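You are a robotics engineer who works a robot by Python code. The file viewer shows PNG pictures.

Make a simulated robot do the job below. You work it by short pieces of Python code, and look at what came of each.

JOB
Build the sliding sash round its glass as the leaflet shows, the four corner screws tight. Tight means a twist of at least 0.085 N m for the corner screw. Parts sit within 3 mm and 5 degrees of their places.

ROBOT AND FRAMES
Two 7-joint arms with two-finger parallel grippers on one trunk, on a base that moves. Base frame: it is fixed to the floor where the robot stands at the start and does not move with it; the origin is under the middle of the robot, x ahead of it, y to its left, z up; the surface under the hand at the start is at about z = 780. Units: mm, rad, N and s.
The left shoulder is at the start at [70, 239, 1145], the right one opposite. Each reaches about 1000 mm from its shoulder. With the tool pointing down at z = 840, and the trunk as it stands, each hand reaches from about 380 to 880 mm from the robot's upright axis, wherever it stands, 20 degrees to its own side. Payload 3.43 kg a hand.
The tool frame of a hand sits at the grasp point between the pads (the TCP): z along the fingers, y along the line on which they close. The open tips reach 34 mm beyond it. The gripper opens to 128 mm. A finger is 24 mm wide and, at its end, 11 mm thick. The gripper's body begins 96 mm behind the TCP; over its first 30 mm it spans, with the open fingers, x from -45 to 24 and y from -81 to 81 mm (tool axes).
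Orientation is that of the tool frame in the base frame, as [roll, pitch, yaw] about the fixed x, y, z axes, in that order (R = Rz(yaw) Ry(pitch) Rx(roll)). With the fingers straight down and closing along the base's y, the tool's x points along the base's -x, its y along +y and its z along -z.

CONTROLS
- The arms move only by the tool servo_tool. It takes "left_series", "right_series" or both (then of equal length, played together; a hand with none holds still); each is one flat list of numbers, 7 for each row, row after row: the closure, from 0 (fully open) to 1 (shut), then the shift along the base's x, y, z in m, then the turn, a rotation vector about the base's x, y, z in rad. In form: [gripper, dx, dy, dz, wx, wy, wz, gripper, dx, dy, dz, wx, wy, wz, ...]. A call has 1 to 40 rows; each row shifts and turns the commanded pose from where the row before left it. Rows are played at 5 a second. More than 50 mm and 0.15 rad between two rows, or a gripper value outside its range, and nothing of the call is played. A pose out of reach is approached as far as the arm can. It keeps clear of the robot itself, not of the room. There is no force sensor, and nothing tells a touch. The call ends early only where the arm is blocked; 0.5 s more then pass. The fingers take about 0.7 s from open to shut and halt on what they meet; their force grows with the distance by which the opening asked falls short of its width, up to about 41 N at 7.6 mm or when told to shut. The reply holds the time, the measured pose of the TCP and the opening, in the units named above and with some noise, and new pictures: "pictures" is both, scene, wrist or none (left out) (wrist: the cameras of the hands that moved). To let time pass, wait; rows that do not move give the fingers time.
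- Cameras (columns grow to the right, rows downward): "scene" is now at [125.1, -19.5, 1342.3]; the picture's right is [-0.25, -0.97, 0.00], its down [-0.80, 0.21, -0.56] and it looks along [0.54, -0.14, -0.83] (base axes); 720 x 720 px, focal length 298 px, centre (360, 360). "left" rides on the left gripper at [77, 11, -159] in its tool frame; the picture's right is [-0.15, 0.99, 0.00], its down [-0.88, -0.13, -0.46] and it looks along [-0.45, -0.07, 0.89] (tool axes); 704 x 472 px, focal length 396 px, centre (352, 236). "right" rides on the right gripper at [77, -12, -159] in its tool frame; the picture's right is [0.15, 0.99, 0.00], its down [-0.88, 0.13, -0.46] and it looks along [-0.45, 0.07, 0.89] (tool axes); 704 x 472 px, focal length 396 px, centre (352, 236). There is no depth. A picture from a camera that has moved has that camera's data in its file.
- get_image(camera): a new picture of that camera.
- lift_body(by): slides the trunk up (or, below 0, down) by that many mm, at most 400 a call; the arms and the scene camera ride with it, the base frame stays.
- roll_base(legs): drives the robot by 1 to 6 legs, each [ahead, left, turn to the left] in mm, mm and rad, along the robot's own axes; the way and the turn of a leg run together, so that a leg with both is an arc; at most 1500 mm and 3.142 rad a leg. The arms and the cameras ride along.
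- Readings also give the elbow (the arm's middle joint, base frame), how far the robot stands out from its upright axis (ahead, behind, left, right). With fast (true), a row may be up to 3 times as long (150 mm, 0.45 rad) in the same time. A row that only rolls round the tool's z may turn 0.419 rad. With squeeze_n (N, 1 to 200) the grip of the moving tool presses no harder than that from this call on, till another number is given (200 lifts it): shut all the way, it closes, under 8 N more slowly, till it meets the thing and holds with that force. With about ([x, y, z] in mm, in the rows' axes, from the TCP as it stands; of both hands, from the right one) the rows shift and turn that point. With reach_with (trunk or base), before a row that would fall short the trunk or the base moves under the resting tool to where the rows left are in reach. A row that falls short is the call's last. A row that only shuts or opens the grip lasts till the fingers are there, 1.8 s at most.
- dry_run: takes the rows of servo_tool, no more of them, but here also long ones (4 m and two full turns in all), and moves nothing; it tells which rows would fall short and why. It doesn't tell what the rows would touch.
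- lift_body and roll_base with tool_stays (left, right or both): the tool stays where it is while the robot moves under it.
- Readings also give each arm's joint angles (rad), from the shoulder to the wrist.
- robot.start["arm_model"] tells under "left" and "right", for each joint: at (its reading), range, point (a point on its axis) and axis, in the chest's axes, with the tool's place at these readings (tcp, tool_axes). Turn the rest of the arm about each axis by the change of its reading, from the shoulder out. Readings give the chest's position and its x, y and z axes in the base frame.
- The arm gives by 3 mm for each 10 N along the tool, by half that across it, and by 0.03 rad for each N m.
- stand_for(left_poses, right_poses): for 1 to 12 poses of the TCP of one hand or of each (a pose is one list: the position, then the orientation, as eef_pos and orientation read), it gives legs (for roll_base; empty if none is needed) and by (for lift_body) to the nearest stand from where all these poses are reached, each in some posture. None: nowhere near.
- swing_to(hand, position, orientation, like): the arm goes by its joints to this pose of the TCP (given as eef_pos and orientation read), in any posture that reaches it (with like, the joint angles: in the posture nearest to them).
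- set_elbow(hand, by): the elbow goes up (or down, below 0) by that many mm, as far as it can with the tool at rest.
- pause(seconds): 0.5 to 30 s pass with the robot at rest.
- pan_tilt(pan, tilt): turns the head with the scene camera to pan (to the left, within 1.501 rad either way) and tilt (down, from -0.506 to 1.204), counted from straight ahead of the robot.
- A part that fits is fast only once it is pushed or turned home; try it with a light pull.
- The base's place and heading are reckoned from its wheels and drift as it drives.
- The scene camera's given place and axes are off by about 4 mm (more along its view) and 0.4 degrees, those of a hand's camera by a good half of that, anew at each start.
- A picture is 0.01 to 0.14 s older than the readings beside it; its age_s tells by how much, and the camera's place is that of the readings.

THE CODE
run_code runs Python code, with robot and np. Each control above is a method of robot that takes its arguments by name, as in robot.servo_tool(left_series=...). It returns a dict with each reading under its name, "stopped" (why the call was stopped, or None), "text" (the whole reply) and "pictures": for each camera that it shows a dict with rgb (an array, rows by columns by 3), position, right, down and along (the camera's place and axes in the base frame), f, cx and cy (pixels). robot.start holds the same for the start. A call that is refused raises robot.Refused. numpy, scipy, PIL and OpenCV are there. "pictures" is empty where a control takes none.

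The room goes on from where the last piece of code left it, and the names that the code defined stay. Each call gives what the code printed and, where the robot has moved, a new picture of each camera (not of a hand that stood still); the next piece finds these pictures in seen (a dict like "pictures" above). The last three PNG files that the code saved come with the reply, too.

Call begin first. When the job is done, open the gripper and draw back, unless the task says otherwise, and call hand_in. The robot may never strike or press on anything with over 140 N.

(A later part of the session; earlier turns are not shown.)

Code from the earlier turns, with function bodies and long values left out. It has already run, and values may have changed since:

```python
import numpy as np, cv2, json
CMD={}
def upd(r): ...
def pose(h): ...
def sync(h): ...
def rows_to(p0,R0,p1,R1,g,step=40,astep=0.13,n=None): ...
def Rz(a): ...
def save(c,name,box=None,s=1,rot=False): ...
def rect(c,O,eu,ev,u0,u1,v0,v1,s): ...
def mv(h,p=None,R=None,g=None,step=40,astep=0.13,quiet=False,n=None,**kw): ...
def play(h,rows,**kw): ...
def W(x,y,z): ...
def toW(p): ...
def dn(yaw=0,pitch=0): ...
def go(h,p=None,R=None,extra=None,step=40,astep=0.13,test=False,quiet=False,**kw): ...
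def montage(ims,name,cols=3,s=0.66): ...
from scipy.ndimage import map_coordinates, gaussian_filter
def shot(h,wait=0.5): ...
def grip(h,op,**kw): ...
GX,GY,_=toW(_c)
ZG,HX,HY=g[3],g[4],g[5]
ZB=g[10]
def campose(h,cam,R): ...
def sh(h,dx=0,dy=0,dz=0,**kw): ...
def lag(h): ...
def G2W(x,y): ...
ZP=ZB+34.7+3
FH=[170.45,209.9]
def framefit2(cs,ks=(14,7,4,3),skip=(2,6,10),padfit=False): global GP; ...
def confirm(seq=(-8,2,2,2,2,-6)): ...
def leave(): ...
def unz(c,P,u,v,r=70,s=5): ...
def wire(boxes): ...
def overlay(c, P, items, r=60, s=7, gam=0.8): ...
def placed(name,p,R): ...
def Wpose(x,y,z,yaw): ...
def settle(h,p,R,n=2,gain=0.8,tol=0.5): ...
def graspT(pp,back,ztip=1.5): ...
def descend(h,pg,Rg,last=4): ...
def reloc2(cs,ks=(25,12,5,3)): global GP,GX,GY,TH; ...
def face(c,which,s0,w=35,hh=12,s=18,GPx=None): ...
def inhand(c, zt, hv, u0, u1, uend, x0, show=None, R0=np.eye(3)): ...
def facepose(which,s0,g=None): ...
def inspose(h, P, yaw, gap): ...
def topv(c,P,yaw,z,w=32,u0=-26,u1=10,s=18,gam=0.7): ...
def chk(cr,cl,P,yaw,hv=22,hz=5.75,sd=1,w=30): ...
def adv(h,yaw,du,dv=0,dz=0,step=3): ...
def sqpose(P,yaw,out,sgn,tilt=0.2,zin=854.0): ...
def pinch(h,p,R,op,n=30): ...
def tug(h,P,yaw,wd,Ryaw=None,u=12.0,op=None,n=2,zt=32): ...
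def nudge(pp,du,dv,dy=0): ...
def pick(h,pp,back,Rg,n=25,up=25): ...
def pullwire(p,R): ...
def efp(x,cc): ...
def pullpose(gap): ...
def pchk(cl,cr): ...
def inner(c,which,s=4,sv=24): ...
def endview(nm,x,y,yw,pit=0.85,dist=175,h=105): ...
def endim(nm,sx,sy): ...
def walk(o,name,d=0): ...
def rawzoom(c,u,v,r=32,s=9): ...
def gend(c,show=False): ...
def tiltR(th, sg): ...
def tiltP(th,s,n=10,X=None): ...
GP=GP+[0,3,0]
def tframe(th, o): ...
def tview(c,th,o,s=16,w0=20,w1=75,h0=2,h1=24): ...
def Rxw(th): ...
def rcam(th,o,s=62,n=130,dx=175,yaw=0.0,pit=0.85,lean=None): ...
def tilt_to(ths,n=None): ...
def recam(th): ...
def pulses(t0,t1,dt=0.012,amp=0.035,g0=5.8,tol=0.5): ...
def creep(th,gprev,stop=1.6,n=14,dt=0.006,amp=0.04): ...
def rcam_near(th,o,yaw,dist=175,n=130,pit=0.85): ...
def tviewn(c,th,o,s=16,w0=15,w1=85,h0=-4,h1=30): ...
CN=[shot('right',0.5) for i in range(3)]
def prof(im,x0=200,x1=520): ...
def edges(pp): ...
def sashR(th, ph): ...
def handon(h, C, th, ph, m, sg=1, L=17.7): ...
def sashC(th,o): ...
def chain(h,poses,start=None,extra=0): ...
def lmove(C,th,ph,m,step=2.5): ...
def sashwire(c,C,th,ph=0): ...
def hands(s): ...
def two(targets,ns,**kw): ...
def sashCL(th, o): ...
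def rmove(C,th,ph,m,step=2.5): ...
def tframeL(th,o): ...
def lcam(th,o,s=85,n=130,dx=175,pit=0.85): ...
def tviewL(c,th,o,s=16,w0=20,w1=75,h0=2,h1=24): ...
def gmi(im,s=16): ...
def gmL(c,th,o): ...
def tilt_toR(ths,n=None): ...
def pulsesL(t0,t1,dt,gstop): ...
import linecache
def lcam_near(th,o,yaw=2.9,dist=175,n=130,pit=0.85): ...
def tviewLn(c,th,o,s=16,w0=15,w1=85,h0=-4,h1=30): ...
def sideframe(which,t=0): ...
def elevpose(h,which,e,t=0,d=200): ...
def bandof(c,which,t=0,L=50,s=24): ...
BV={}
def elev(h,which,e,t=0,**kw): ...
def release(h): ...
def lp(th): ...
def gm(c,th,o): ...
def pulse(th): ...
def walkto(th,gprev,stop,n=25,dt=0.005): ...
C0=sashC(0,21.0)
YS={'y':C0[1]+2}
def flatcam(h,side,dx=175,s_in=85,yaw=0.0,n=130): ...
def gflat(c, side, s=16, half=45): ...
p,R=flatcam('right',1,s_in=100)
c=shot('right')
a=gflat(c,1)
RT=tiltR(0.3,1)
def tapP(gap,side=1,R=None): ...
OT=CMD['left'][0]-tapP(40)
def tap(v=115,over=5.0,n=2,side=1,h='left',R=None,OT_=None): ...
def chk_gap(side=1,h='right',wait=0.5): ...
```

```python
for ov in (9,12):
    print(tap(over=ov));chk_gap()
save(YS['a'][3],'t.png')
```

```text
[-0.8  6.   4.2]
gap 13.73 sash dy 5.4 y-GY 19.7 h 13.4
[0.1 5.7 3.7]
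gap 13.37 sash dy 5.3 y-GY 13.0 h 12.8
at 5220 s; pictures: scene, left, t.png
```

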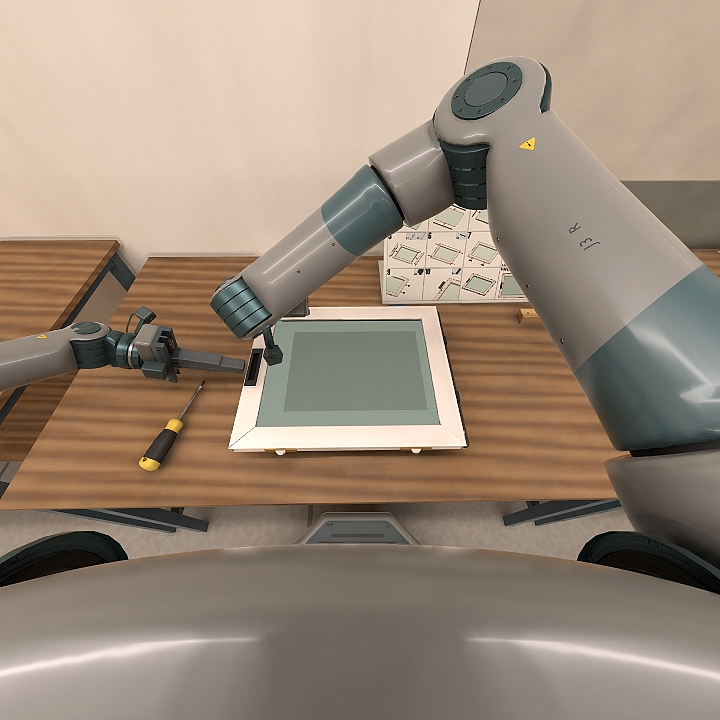

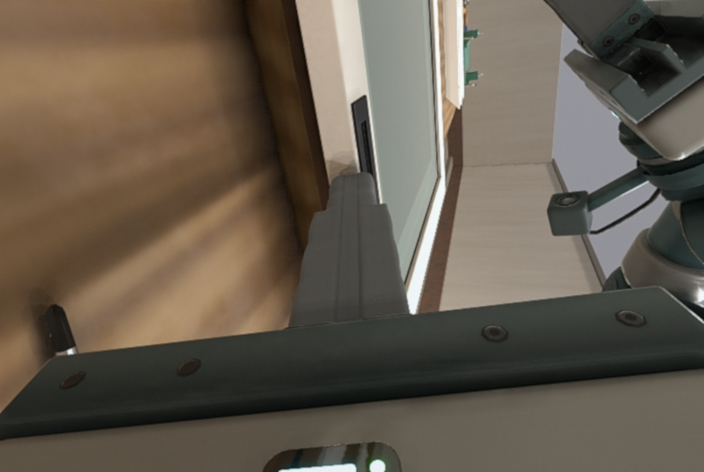

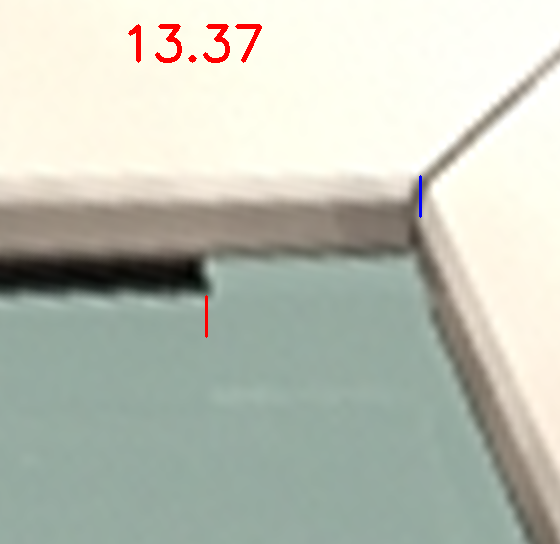

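```python
for i in range(5):
    lg=tap(v=190,over=8);g=chk_gap()
    if g<4 or YS['y']-GY<-16: break
save(YS['a'][3],'t.png')
```

```text
gap 12.89 sash dy 4.2 y-GY 9.2 h 12.8
gap 12.21 sash dy 4.2 y-GY 5.4 h 12.9
gap 11.47 sash dy 5.0 y-GY 2.4 h 13.6
gap 11.13 sash dy 2.7 y-GY -2.9 h 12.8
gap 10.37 sash dy 4.4 y-GY -6.5 h 14.3
at 5237 s; pictures: scene, left, t.png
```

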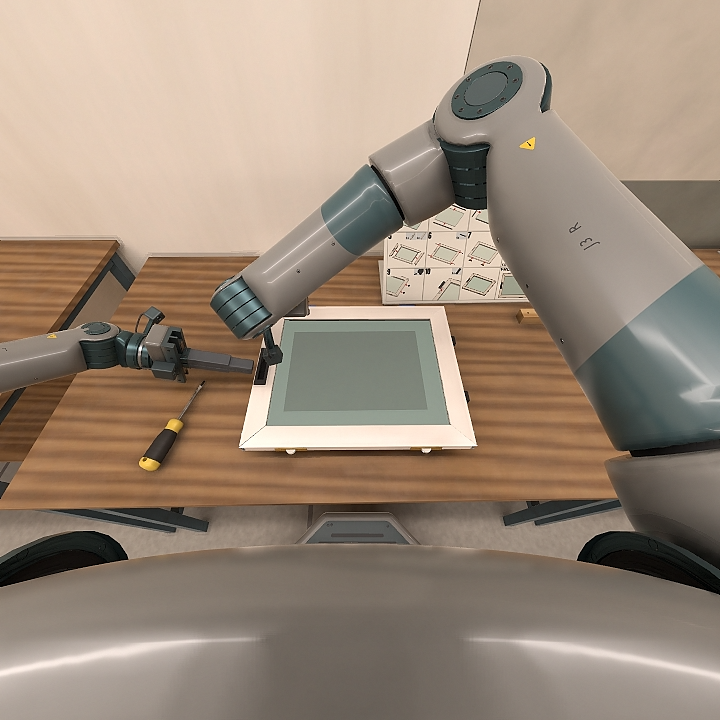

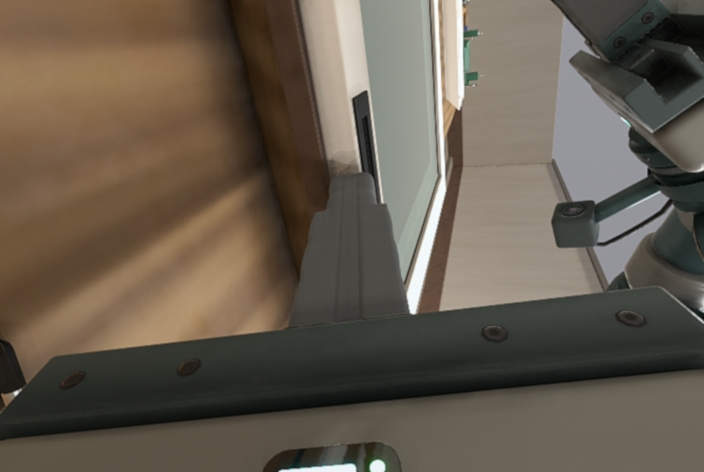

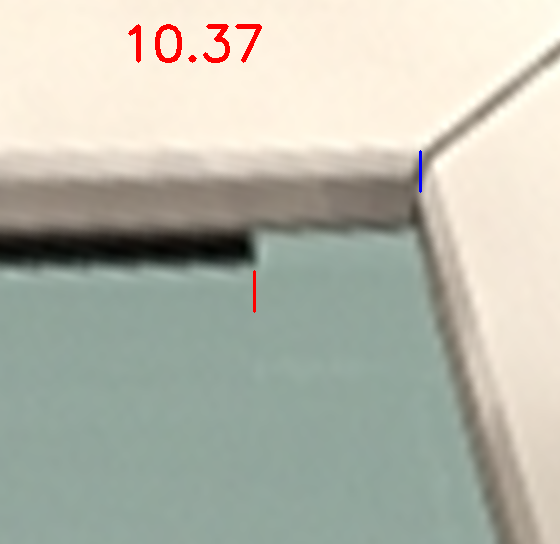

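```python
p,R=flatcam('right',1,s_in=115);go('right',p,R,extra=0,quiet=True)
for i in range(3):
    lg=tap(v=190,over=8);g=chk_gap()
    if g<4 or YS['y']-GY<-17: break
def pushback(target):
    go('left',tapP(60)+OT+W(0,target-YS['y']-20,0),RT,extra=0,quiet=True)
    sh('right',0,-40,60,quiet=True);R=dn(np.pi/2);grip('right',70,squeeze_n=200)
    y0=YS['y']-FH[1]-12
    go('right',W(GP[0],y0-10,ZP+65),R,extra=0,quiet=True);e=pose('right')[0]-CMD['right'][0]
    go('right',W(GP[0],y0-10,ZP+2)-e*[0,0,1],R,extra=0,step=15,quiet=True);print(toW(pose('right')[0]))
    sh('right',0,10+target-YS['y']+3,0,step=5,quiet=True);print(toW(pose('right')[0]),lag('right'))
    YS['y']=toW(pose('right')[0])[1]+12+FH[1]
    sh('right',0,-8,0,step=8,quiet=True);sh('right',0,0,70,quiet=True);grip('right',0)
pushback(GY+22)
p,R=flatcam('right',1,s_in=125);go('right',p+W(-30,-40,60),R,extra=0,quiet=True);go('right',p,R,extra=0)
chk_gap();save(YS['a'][3],'t.png')
```

```text
gap 10.09 sash dy 3.0 y-GY -11.5 h 14.6
gap 9.54 sash dy 3.1 y-GY -16.4 h 14.0
gap 8.73 sash dy 3.0 y-GY -21.5 h 14.9
extra 0 right hand would fall short: row 13, 14 (row 13: joint 7 at its end (1 is at the shoulder); short by 23.0 mm and 0.157 rad; another posture of the arm reaches the last pose; with reach_with the robot looks for a place from which the rows are in reach)
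Traceback (most recent call last):
  File "code460", line 14, in <module>
    pushback(GY+22)
    ~~~~~~~~^^^^^^^
  File "code460", line 9, in pushback
    go('right',W(GP[0],y0-10,ZP+65),R,extra=0,quiet=True);e=pose('right')[0]-CMD['right'][0]
    ~~^^^^^^^^^^^^^^^^^^^^^^^^^^^^^^^^^^^^^^^^^^^^^^^^^^^
  File "code15", line 34, in go
    raise RuntimeError('not in reach')
RuntimeError: not in reach
at 5250 s; pictures: scene, right, left
```

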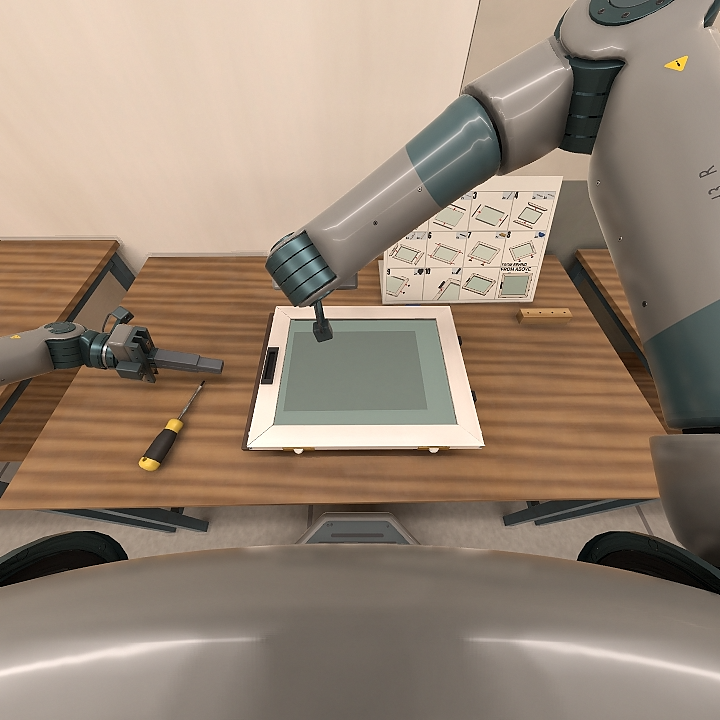

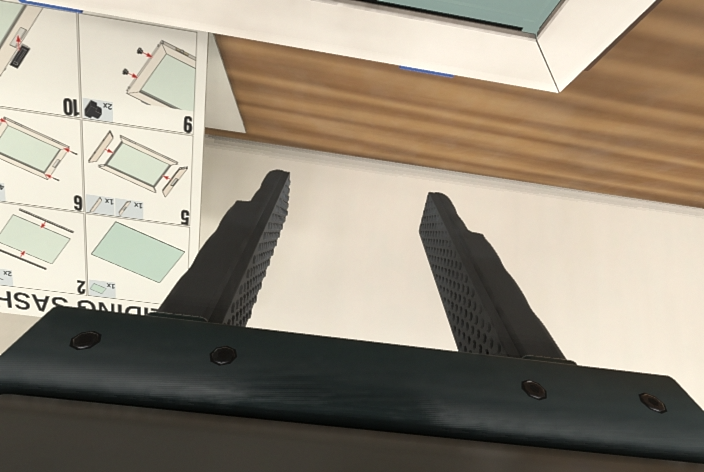

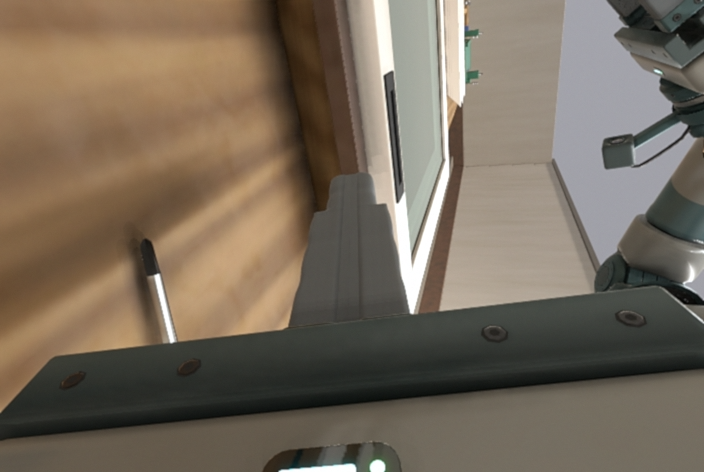

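```python
def pushback(target,first=True):
    if first:
        go('left',tapP(40)+OT+W(0,target-YS['y'],0),RT,extra=0,quiet=True)
        sh('right',0,-40,60,quiet=True);grip('right',70,squeeze_n=200)
    R=dn(-np.pi/2);y0=YS['y']-FH[1]-12
    go('right',W(GP[0],y0-10,ZP+65),R,extra=0,quiet=True);e=pose('right')[0]-CMD['right'][0]
    go('right',W(GP[0],y0-10,ZP+2)-e*[0,0,1],R,extra=0,step=15,quiet=True);print(toW(pose('right')[0]))
    sh('right',0,10+target-YS['y']+3,0,step=5,quiet=True);print(toW(pose('right')[0]),lag('right'))
    YS['y']=toW(pose('right')[0])[1]+12+FH[1]
    sh('right',0,-8,0,step=8,quiet=True);sh('right',0,0,70,quiet=True);grip('right',0)
pushback(GY+22,False)
p,R=flatcam('right',1,s_in=125);go('right',p+W(-30,-40,60),R,extra=0,quiet=True);go('right',p,R,extra=0)
chk_gap();save(YS['a'][3],'t.png')
```

```text
[ 436.1638 -269.1852  879.6   ]
[ 436.4    -216.9583  880.3   ] [-1.5 -6.6  2.8]
right W [562.8 100.3 924.2] err [-1.7 -3.3  1.9] [ 0.005 -0.    -0.001] q [ 1.82 -0.12 -2.07  1.9  -2.29  1.42 -0.92] t 5264.4
gap 9.15 sash dy -1.9 y-GY 16.4 h 12.4
at 5265 s; pictures: scene, right, t.png
```

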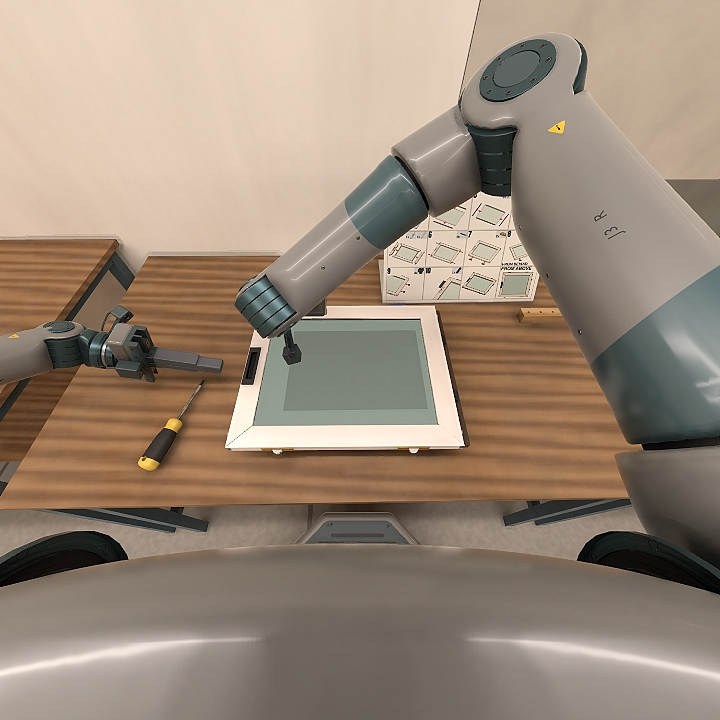

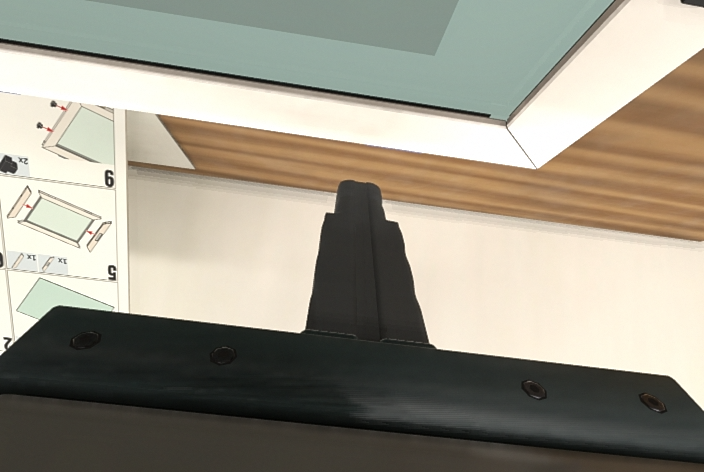

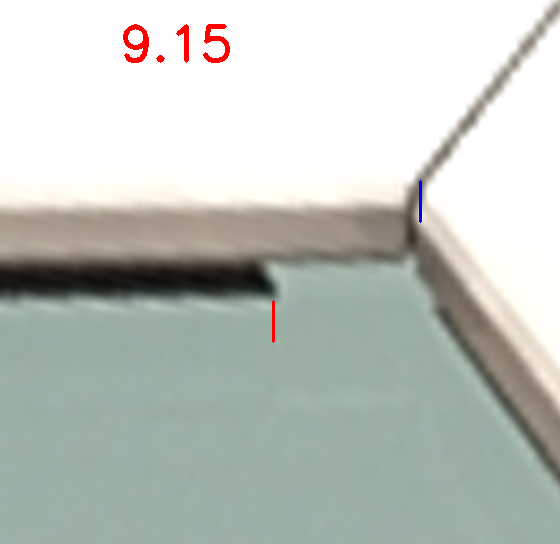

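```python
def taps(gstop,v=230,over=7,n=10):
    for i in range(n):
        lg=tap(v=v,over=over);g=chk_gap()
        if g<gstop or YS['y']-GY<-19: break
    save(YS['a'][3],'t.png');return g
taps(2.6,n=11)
```

```text
gap 8.65 sash dy 3.9 y-GY 13.4 h 13.8
gap 8.05 sash dy 2.5 y-GY 8.9 h 13.6
gap 7.41 sash dy 4.4 y-GY 6.2 h 13.2
gap 6.94 sash dy 4.8 y-GY 4.0 h 14.3
gap 6.52 sash dy 3.3 y-GY 0.4 h 13.6
gap 5.93 sash dy 3.9 y-GY -2.8 h 13.1
gap 5.33 sash dy 3.1 y-GY -6.6 h 13.7
gap 4.81 sash dy 3.8 y-GY -9.8 h 13.9
gap 4.32 sash dy 2.5 y-GY -14.4 h 14.2
gap 4.11 sash dy 3.3 y-GY -18.0 h 13.4
gap 3.46 sash dy 1.9 y-GY -23.2 h 15.4
at 5302 s; pictures: scene, left, t.png
```

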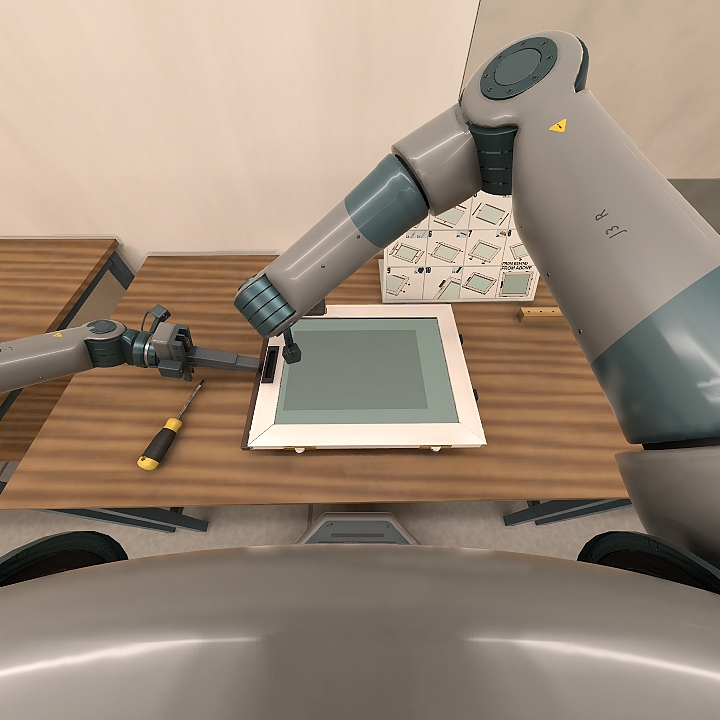

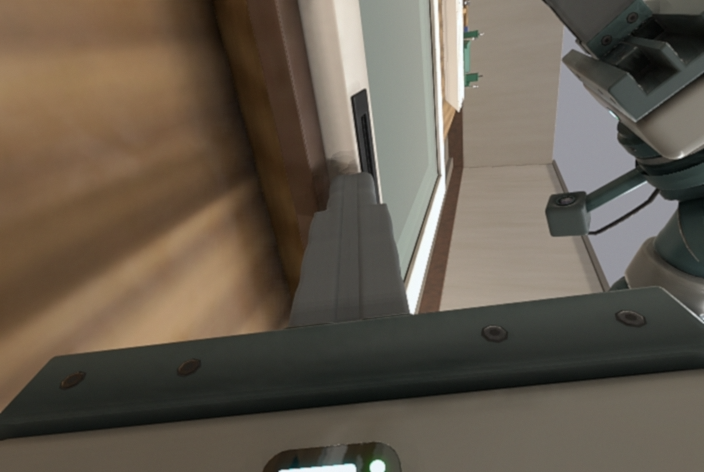

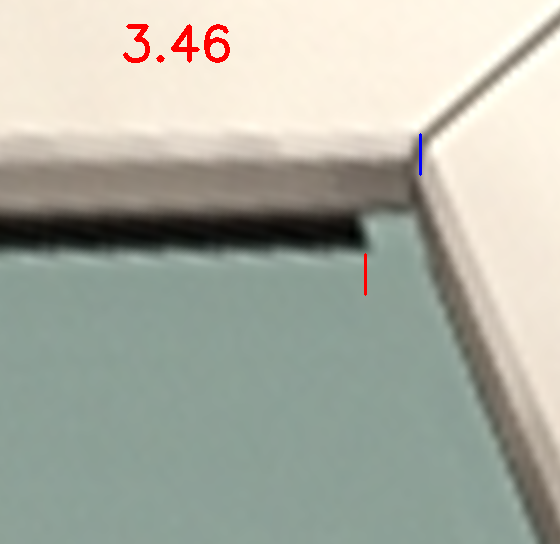

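```python
pushback(GY+18)
p,R=flatcam('right',1,s_in=92);go('right',p+W(-30,-40,60),R,extra=0,quiet=True);go('right',p,R,extra=0,quiet=True)
chk_gap();taps(2.15,n=5);iL=YS['a'][3]
p,R=flatcam('right',-1,s_in=85);sh('right',0,0,30,quiet=True);go('right',p+W(0,0,30),R,extra=0,quiet=True);go('right',p,R,extra=0,quiet=True)
chk_gap(-1);montage([iL,YS['a'][3]],'t.png',cols=2,s=1)
```

```text
[ 436.9008 -272.9143  877.9   ]
[ 438.1835 -222.6045  877.2   ] [ 0.3 -8.3  0.2]
gap 3.75 sash dy -0.8 y-GY 12.0 h 14.1
gap 3.03 sash dy 2.0 y-GY 6.9 h 14.1
gap 2.34 sash dy 3.2 y-GY 3.1 h 14.5
gap 1.89 sash dy 3.6 y-GY -0.3 h 14.2
gap 1.86 sash dy 1.3 y-GY 1.0 h 14.6
at 5333 s; pictures: scene, right, left, t.png
```

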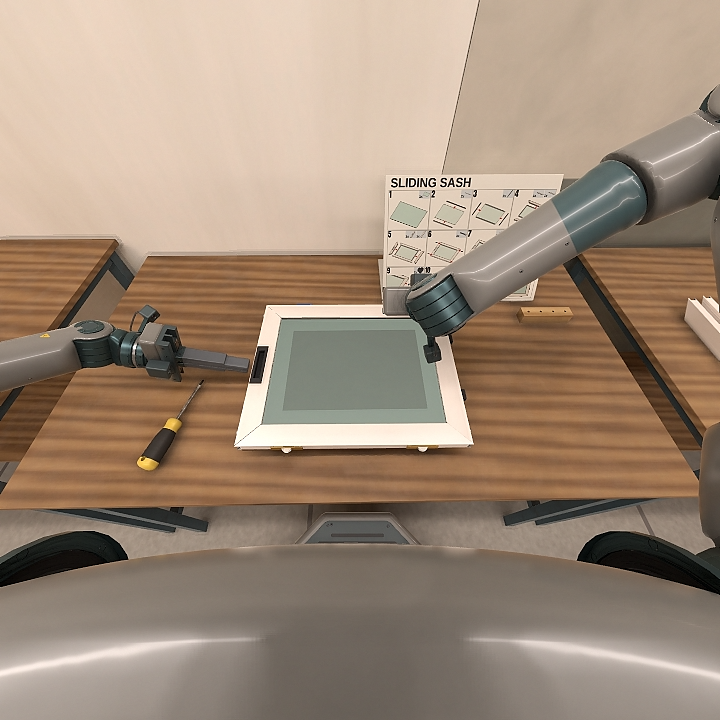

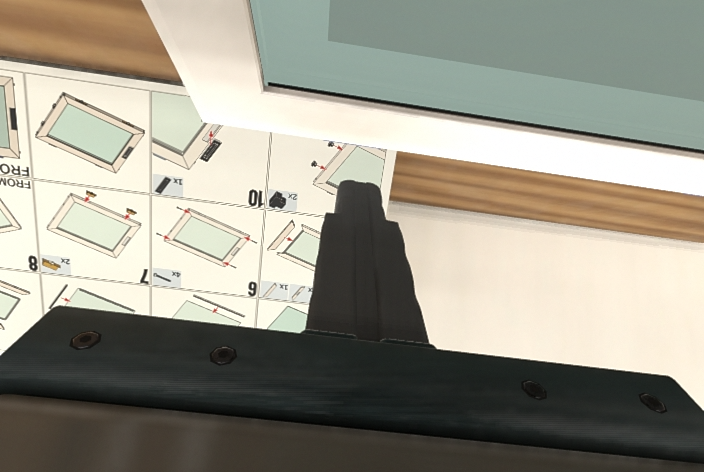

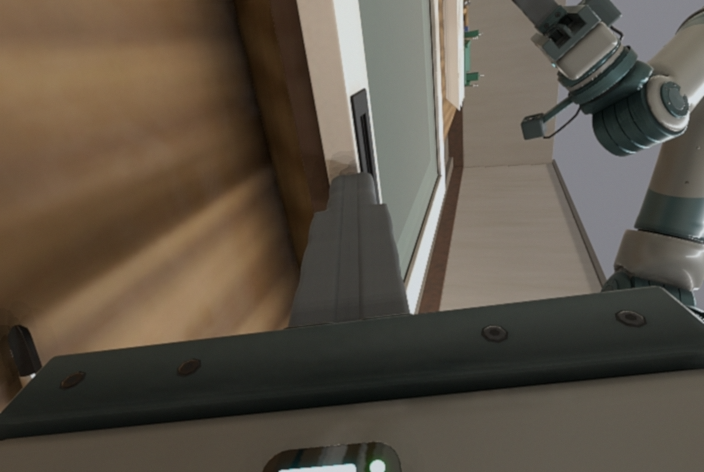

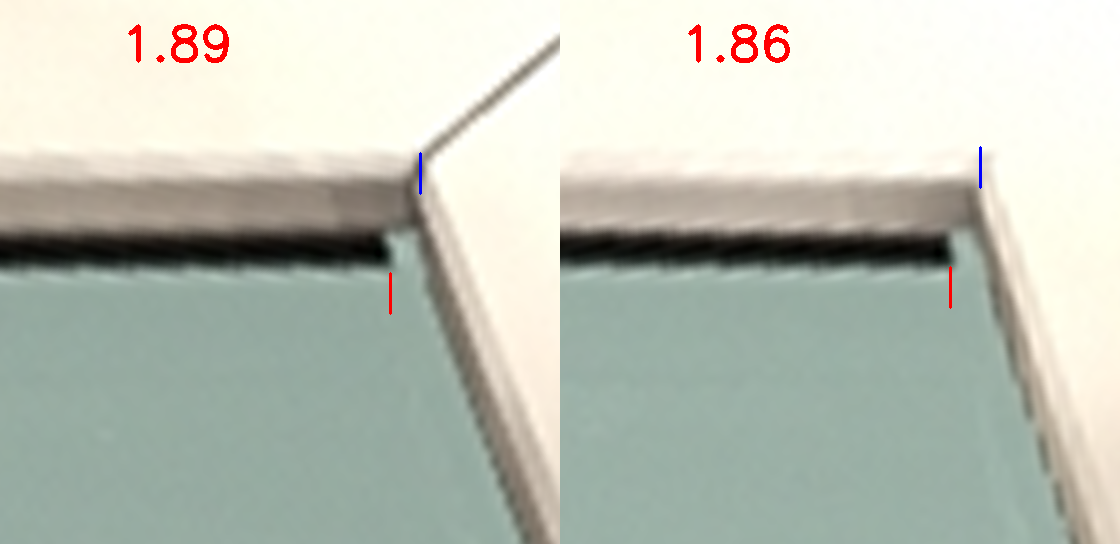

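```python
sh('left',0,40,0,quiet=True);sh('left',0,30,130,quiet=True)
sh('right',0,0,50,quiet=True)
GP[1]=YS['y']
go('right',W(470,-60,1090),dn(0,0.0),extra=0,quiet=True);c1=shot('right')
go('right',W(560,-20,1090),dn(0,0.0),extra=0,quiet=True);c2=shot('right')
framefit2([c1,c2],skip=());print(GP)
save(sashwire(c1,np.r_[GP[:2],ZB],0),'t2.png')
SP={'C':np.r_[GP[:2],ZB],'th':0.0}
ims=[elev('right','far',0.59,t=90),elev('right','far',0.59,t=-60)]
p,R=elevpose('right','near',0.59);print(go('right',p+W(0,0,50),R,test=True))
```

```text
fit [439.6287 -12.8979  -0.0046] +- [0.127 0.104 0.001] res 0.16 [(0, 0, 20), (0, 1, 18), (0, 2, 26), (1, 0, 11), (1, 1, 25), (1, 2, 17)]
rel jig [ 0.1357  0.5258 -0.0046]
[439.6287 -12.8979  -0.0046]
far 0.59 [array([2.556, 0.045, 0.671]), array([2.569, 0.045, 0.671])]
far 0.59 [array([2.53 , 0.019, 0.681]), array([2.521, 0.018, 0.683])]
extra 0 right hand would fall short: row 15, 16, 17, 18, 19, 20, 21, 22, 23, 24, 25, 26, 27, 28 (row 15: joint 7 at its end (1 is at the shoulder); short by 8.0 mm and 0.105 rad; another posture of the arm reaches the last pose; with reach_with the robot looks for a place from which the rows are in reach)
ok extra 1
True
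at 5348 s; pictures: scene, right, left, t2.png
```

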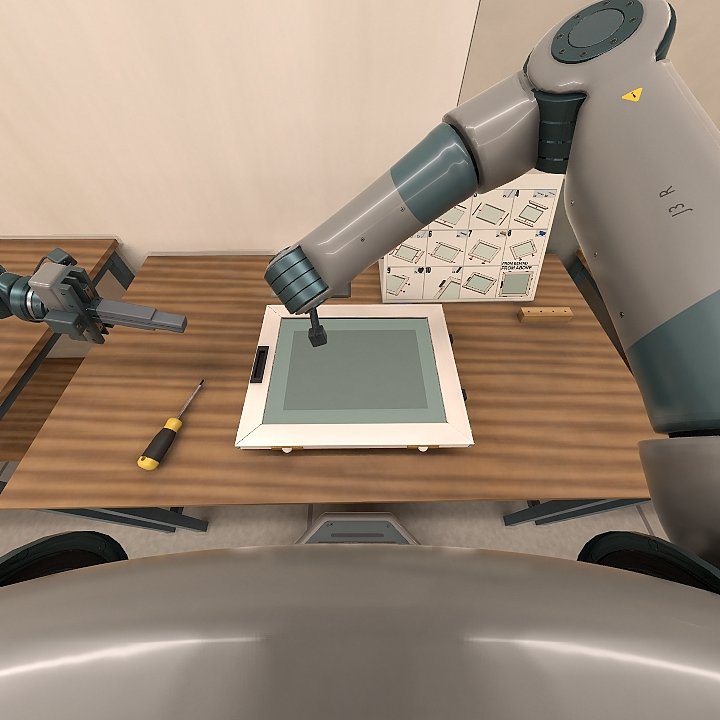

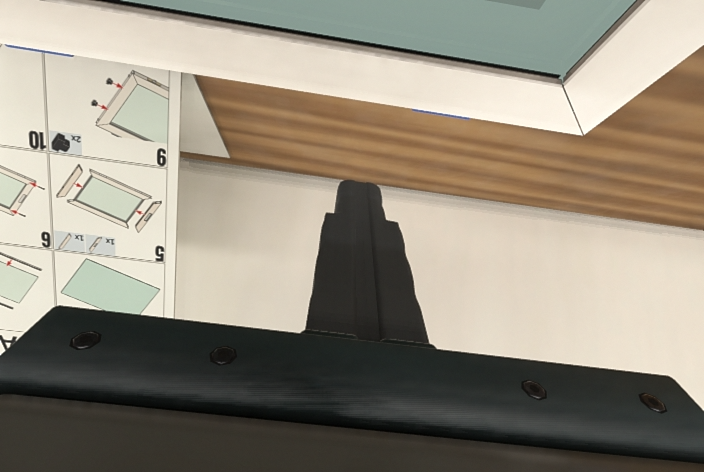

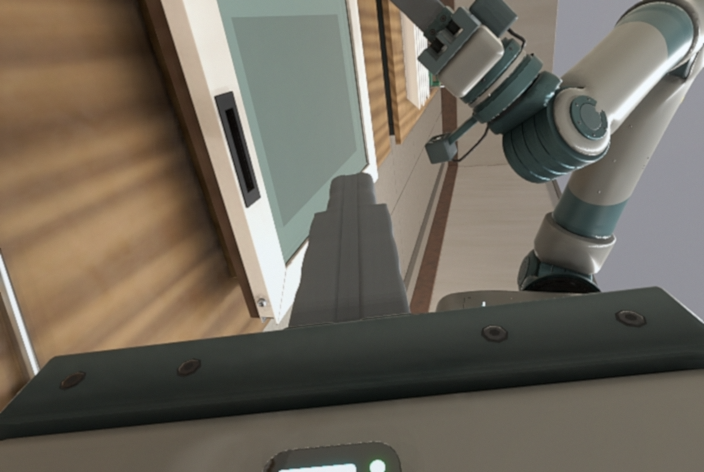

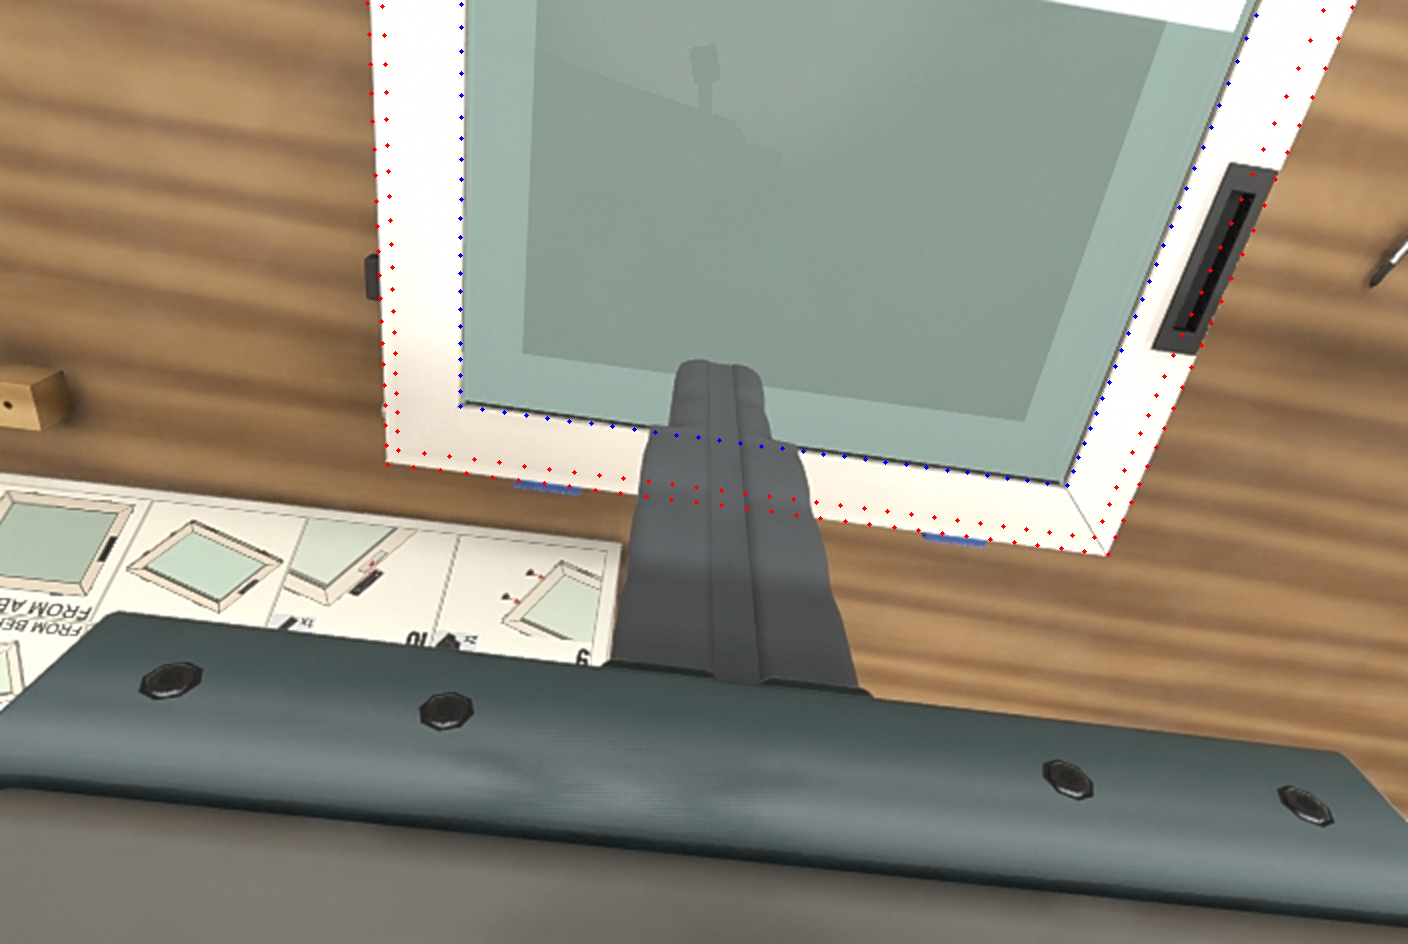

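```python
p,R=elevpose('right','far',0.59,0);go('right',p+W(-60,0,70),R,extra=0,quiet=True)
p,R=elevpose('right','near',0.59,-110);go('right',p+W(30,0,70),R,extra=1,quiet=True)
def endpic(c,which,sg,s=16):
    O,n,tt,up,a=sideframe(which);L=(FH[1] if which in('far','near') else FH[0])-40
    return rect(c,W(*(O+sg*L*tt)),W(*(sg*tt)),W(*up),-22,10,4,24,s)
elev('right','near',0.59,t=-110);elev('right','near',0.59,t=-110);c1=BV['near',0.59][0]
elev('right','near',0.59,t=110);c2=BV['near',0.59][0]
montage([endpic(c1,'near',-1),endpic(c2,'near',1)],'t.png',cols=2,s=1)
```

```text
near 0.59 [array([1.908, 0.015, 0.679]), array([1.912, 0.015, 0.684])]
near 0.59 [array([1.917, 0.016, 0.673]), array([1.924, 0.015, 0.678])]
near 0.59 [array([1.889, 0.025, 0.684]), array([1.882, 0.025, 0.684])]
at 5366 s; pictures: scene, right, t.png
```

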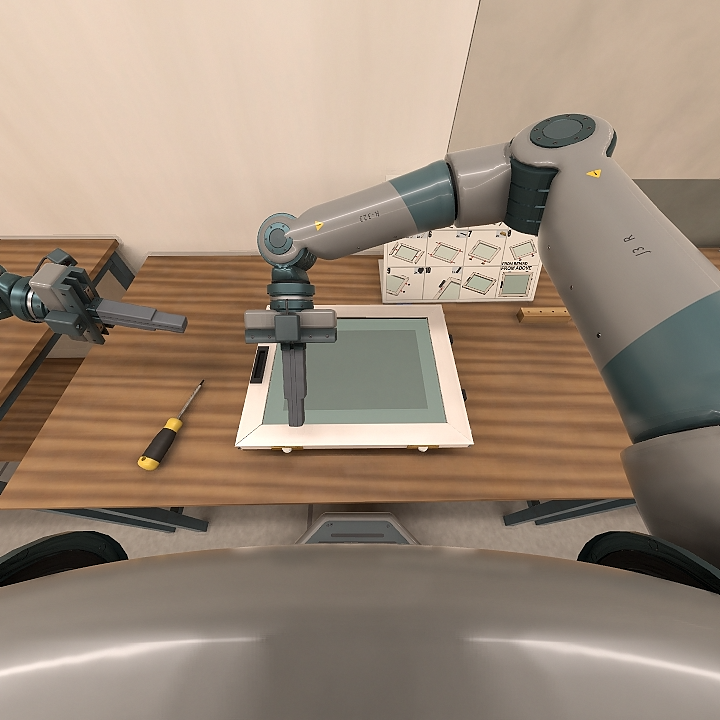

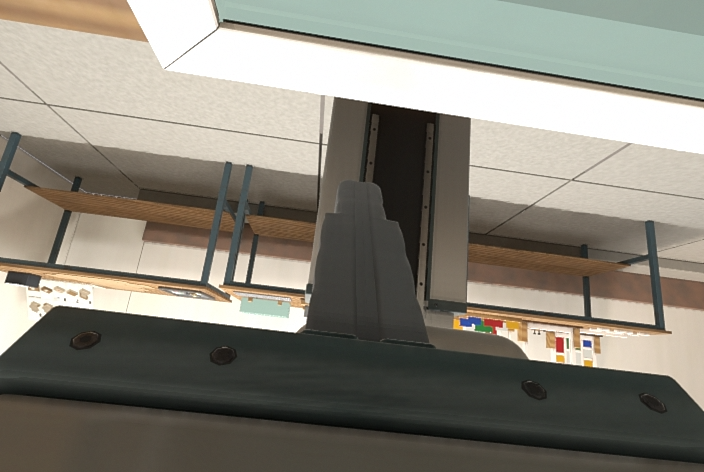

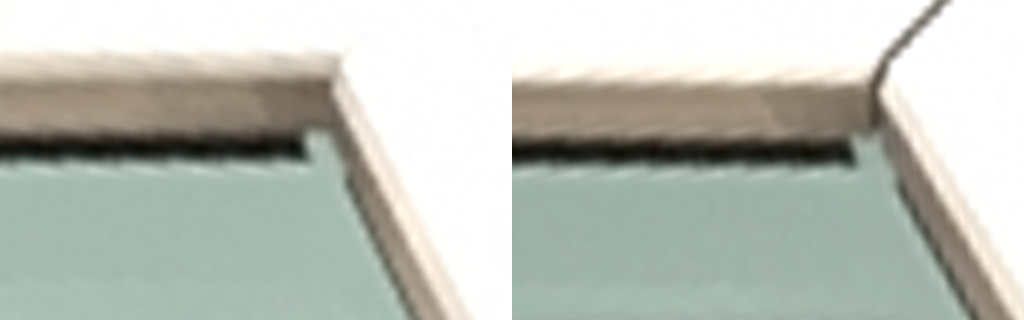

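```python
SPs=dict(SP);SP={'C':sashC(0.30,-8.5),'th':0.30}
print('near, lifted',[np.round(bandof(c,'near',t=-125,L=35)[:3],3) for c in CN])
SP=SPs
p,R=elevpose('right','near',0.59,0);go('right',p+W(30,0,70),R,extra=0,quiet=True)
elev('right','right',0.59,extra=0);elev('right','right',0.3,extra=0)
p,R=elevpose('right','right',0.59);go('right',p+W(0,30,70),R,extra=0,quiet=True)
```

```text
near, lifted [array([2.151, 0.026, 0.706]), array([2.148, 0.026, 0.706]), array([2.15 , 0.026, 0.706])]
right 0.59 [array([1.083, 0.01 , 0.697]), array([1.088, 0.011, 0.698])]
right 0.3 [array([1.742, 0.009, 0.323]), array([1.732, 0.009, 0.323])]
at 5378 s; pictures: scene, right
```

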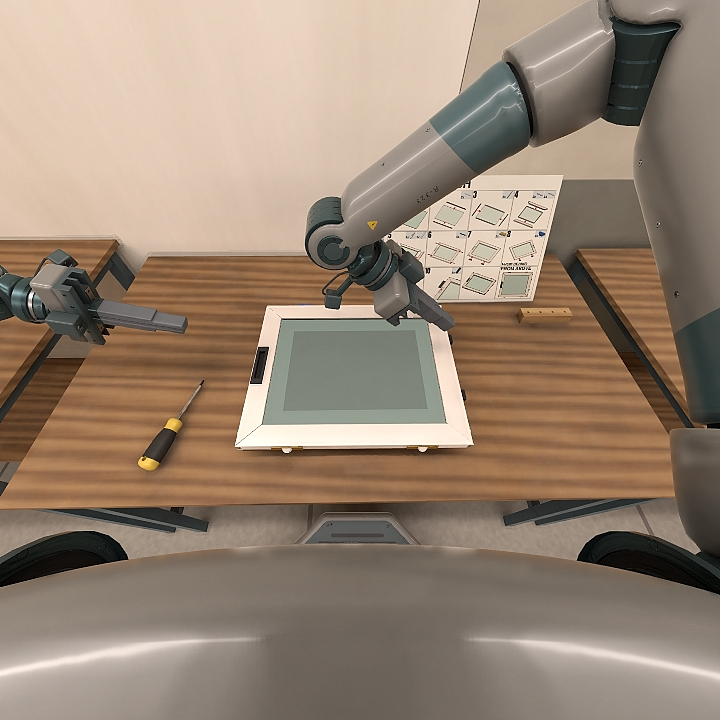

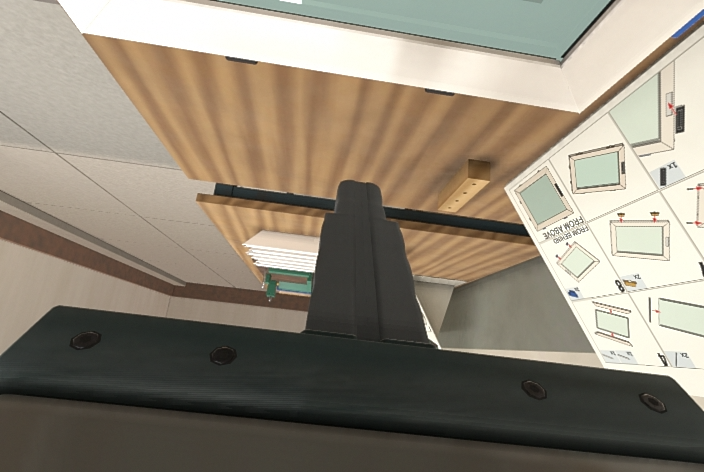

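```python
go('right',W(560,-200,1000),dn(0),quiet=True);grip('right',70,squeeze_n=200)
pin=W(GP[0]-55,GP[1],ZG+34.7)
print(go('left',pin+W(0,60,90),dn(0),test=True))
go('left',pin+W(0,60,90),dn(0),quiet=True);go('left',pin+W(0,0,8),dn(0),extra=0,step=20,quiet=True);settle('left',pin+W(0,0,6),dn(0),n=1)
Rf=dn(GP[2]);pf=W(*G2W(FH[0]+12,0),ZP+2)
go('right',pf+W(9,0,60),Rf,extra=0,quiet=True);settle('right',pf+W(9,0,40),Rf,n=1);mv('right',CMD['right'][0]+W(0,0,-40),step=10,quiet=True);settle('right',pf+W(6,0,0),Rf,n=1)
for i in range(5):
    sh('left',0,0,-3 if i else -6,step=2,quiet=True);print(toW(pose('left')[0]).round(1),toW(CMD['left'][0]).round(1))
```

```text
ok extra 0
True
left W [384.5 -12.9 893.5] err [-0.1  0.   2.2] [ 0.004 -0.004 -0.004]
right W [630.9 -14.5 923.2] err [-0.2 -0.8  4. ] [-0.003  0.    -0.002]
right W [627.2 -13.5 880.1] err [-0.9  0.2  0.9] [-0.003  0.    -0.002]
[384.  -12.  887.3] [384.9 -10.7 883.2]
[385.1 -11.5 884.9] [384.9 -10.7 880.2]
[385.1 -11.5 884.7] [384.9 -10.7 877.2]
[385.2 -11.6 884.6] [384.9 -10.7 874.2]
[385.2 -11.5 884.6] [384.9 -10.7 871.2]
at 5401 s; pictures: scene, right, left
```

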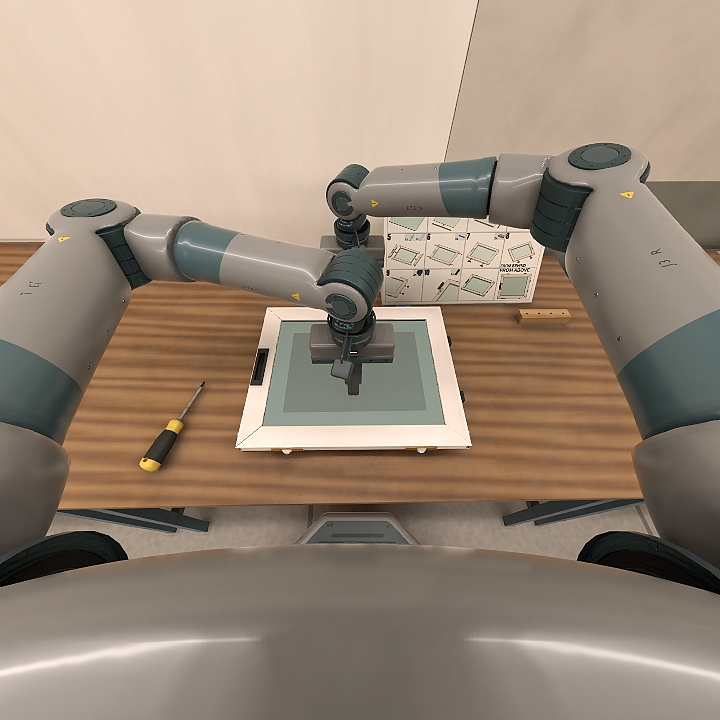

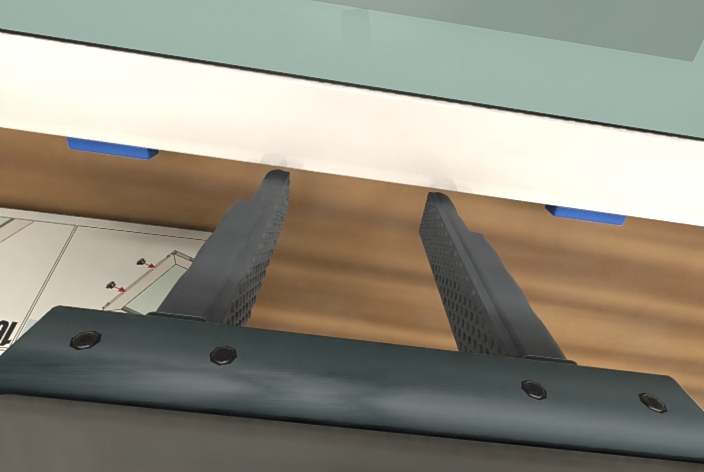

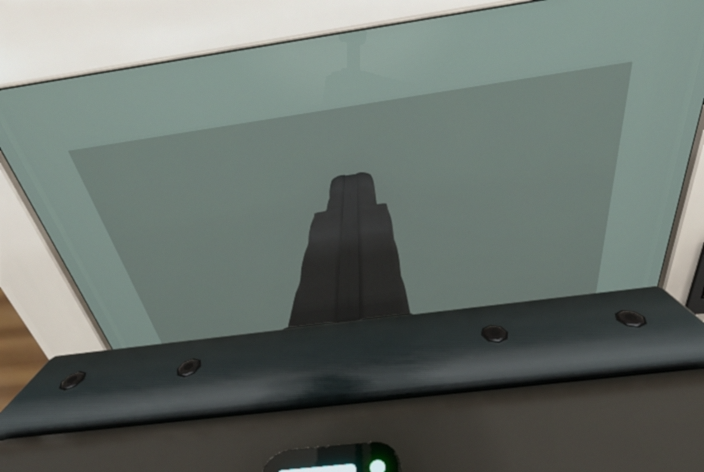

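```python
def lipw(c,which,s=24):
    sx=1 if which=='far' else -1;P=G2W(sx*(FH[0]-40),0);n=Rz(GP[2])@[sx,0,0];t=Rz(GP[2])@[0,-1,0]
    im=rect(c,W(P[0],P[1],ZB+13),W(*t),W(*n),-60,60,-10,10,s)[:,::8];g=(im.astype(float).mean(2)/255)**2.2;out=[]
    gs=gaussian_filter(g,(1.5,5))
    for x in range(8,g.shape[1]-8,12):
        col=gs[:,x];r=col.argmin()
        if r<60 or r>len(col)-90: continue
        gl=np.median(col[r+55:r+85]);out.append((np.clip(1-col[r-40:r+50]/gl,0,1).sum()/s,10-r/s))
    return np.median(out,0),cv2.resize(im[:,130:230],(160,300))
def pushstep(d):
    if d: sh('right',d,0,0,step=1.5,quiet=True)
    cr=shot('right',0.5);cl=shot('left',0);a=lipw(cr,'far');b=lipw(cl,'near')
    print('R',toW(pose('right')[0]).round(1),lag('right'),'L',toW(pose('left')[0]).round(1),'far',a[0].round(2),'near',b[0].round(2));return np.vstack([a[1],b[1]])
ims=[pushstep(d) for d in (0,-4,-3,-2.5,-2.5,-2.5,-2.5)]
montage(ims,'t.png',cols=7,s=1)
```

```text
R [628.6 -12.7 880.9] [ 1.9 -3.2  2.1] L [385.2 -11.6 884.6] far [1.35 1.  ] near [0.77 0.25]
R [623.  -12.7 880.4] [ 0.3 -3.2  1.6] L [385.2 -11.6 884.6] far [ 1.4  -0.92] near [0.78 0.25]
R [623.  -13.2 880.6] [ 3.3 -3.7  1.8] L [385.2 -11.6 884.6] far [1.42 0.71] near [0.78 0.29]
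R [622.9 -13.2 880.7] [ 5.7 -3.7  1.9] L [385.2 -11.6 884.6] far [1.4  0.71] near [0.79 0.33]
R [622.2 -14.  880.8] [ 7.4 -4.5  2. ] L [385.2 -11.6 884.6] far [1.41 0.25] near [0.85 0.38]
R [622.  -14.1 880.9] [ 9.7 -4.6  2.1] L [385.2 -11.6 884.6] far [1.38 0.21] near [0.9  0.42]
R [621.2 -13.8 880. ] [11.5 -4.3  1.2] L [385.2 -11.6 884.6] far [ 1.32 -0.54] near [0.99 0.46]
at 5408 s; pictures: scene, right, t.png
```

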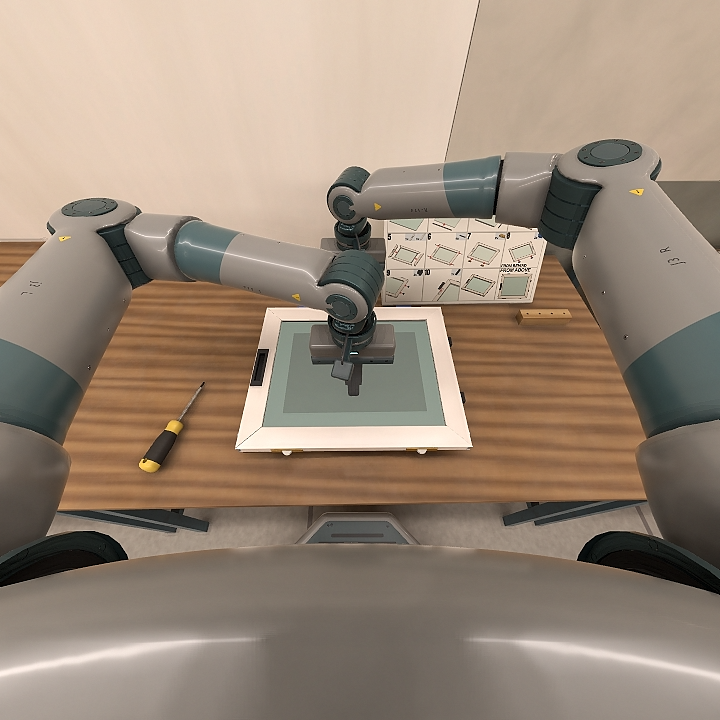

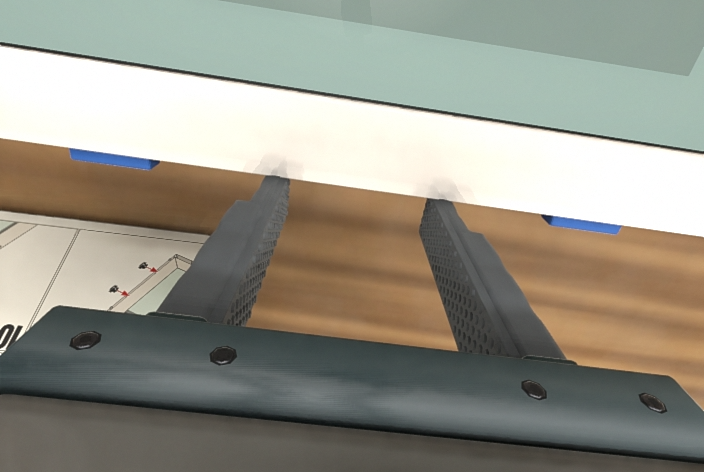

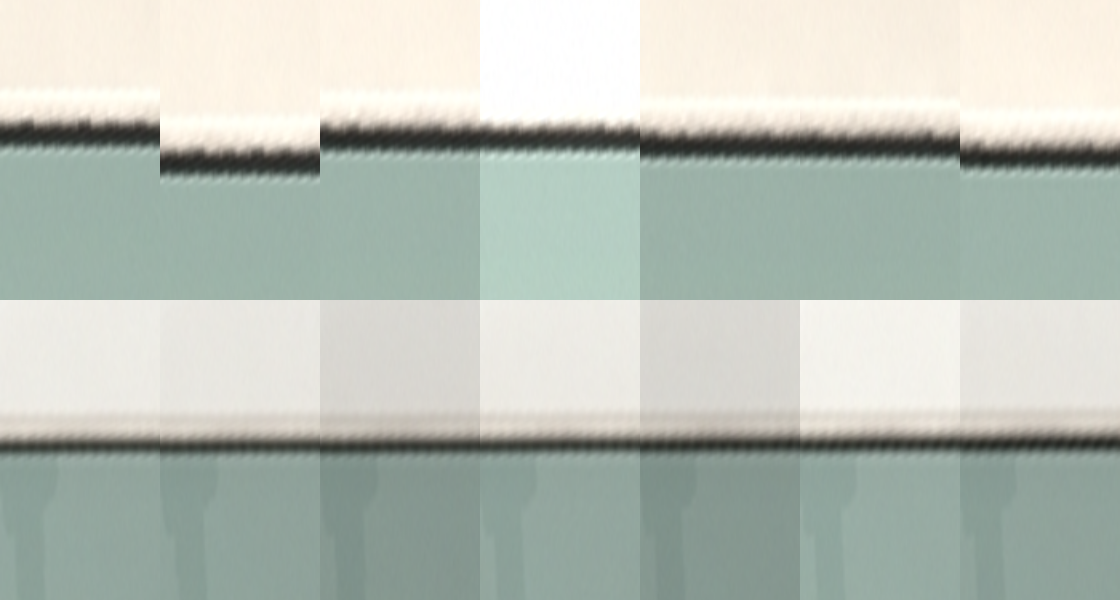

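```python
sh('left',0,0,-3,step=2,quiet=True)
ims=[]
for d in (0,0,-2,0,-2,0):
    if not d: upd(robot.pause(seconds=2))
    ims.append(pushstep(d))
montage(ims,'t.png',cols=6,s=1)
```

```text
R [619.9 -13.4 881.2] [10.1 -3.9  2.4] L [385.2 -11.5 884.6] far [ 0.96 -1.42] near [1.25 0.62]
R [619.6 -13.5 881.3] [ 9.8 -4.   2.5] L [385.2 -11.5 884.6] far [ 0.66 -1.58] near [1.46 0.71]
R [618.8 -13.2 882.1] [11.1 -3.7  3.3] L [385.2 -11.5 884.6] far [ 0.56 -1.96] near [1.56 0.79]
R [618.7 -13.2 882.2] [11.  -3.8  3.4] L [385.2 -11.5 884.6] far [ 0.28 -1.75] near [1.7  0.96]
R [618.5 -13.2 882.3] [12.8 -3.7  3.5] L [385.2 -11.5 884.6] far [ 0.28 -1.79] near [1.73 1.04]
R [618.5 -13.3 882.3] [12.8 -3.8  3.5] L [385.2 -11.5 884.6] far [ 0.27 -1.79] near [1.75 1.17]
at 5421 s; pictures: scene, t.png
```

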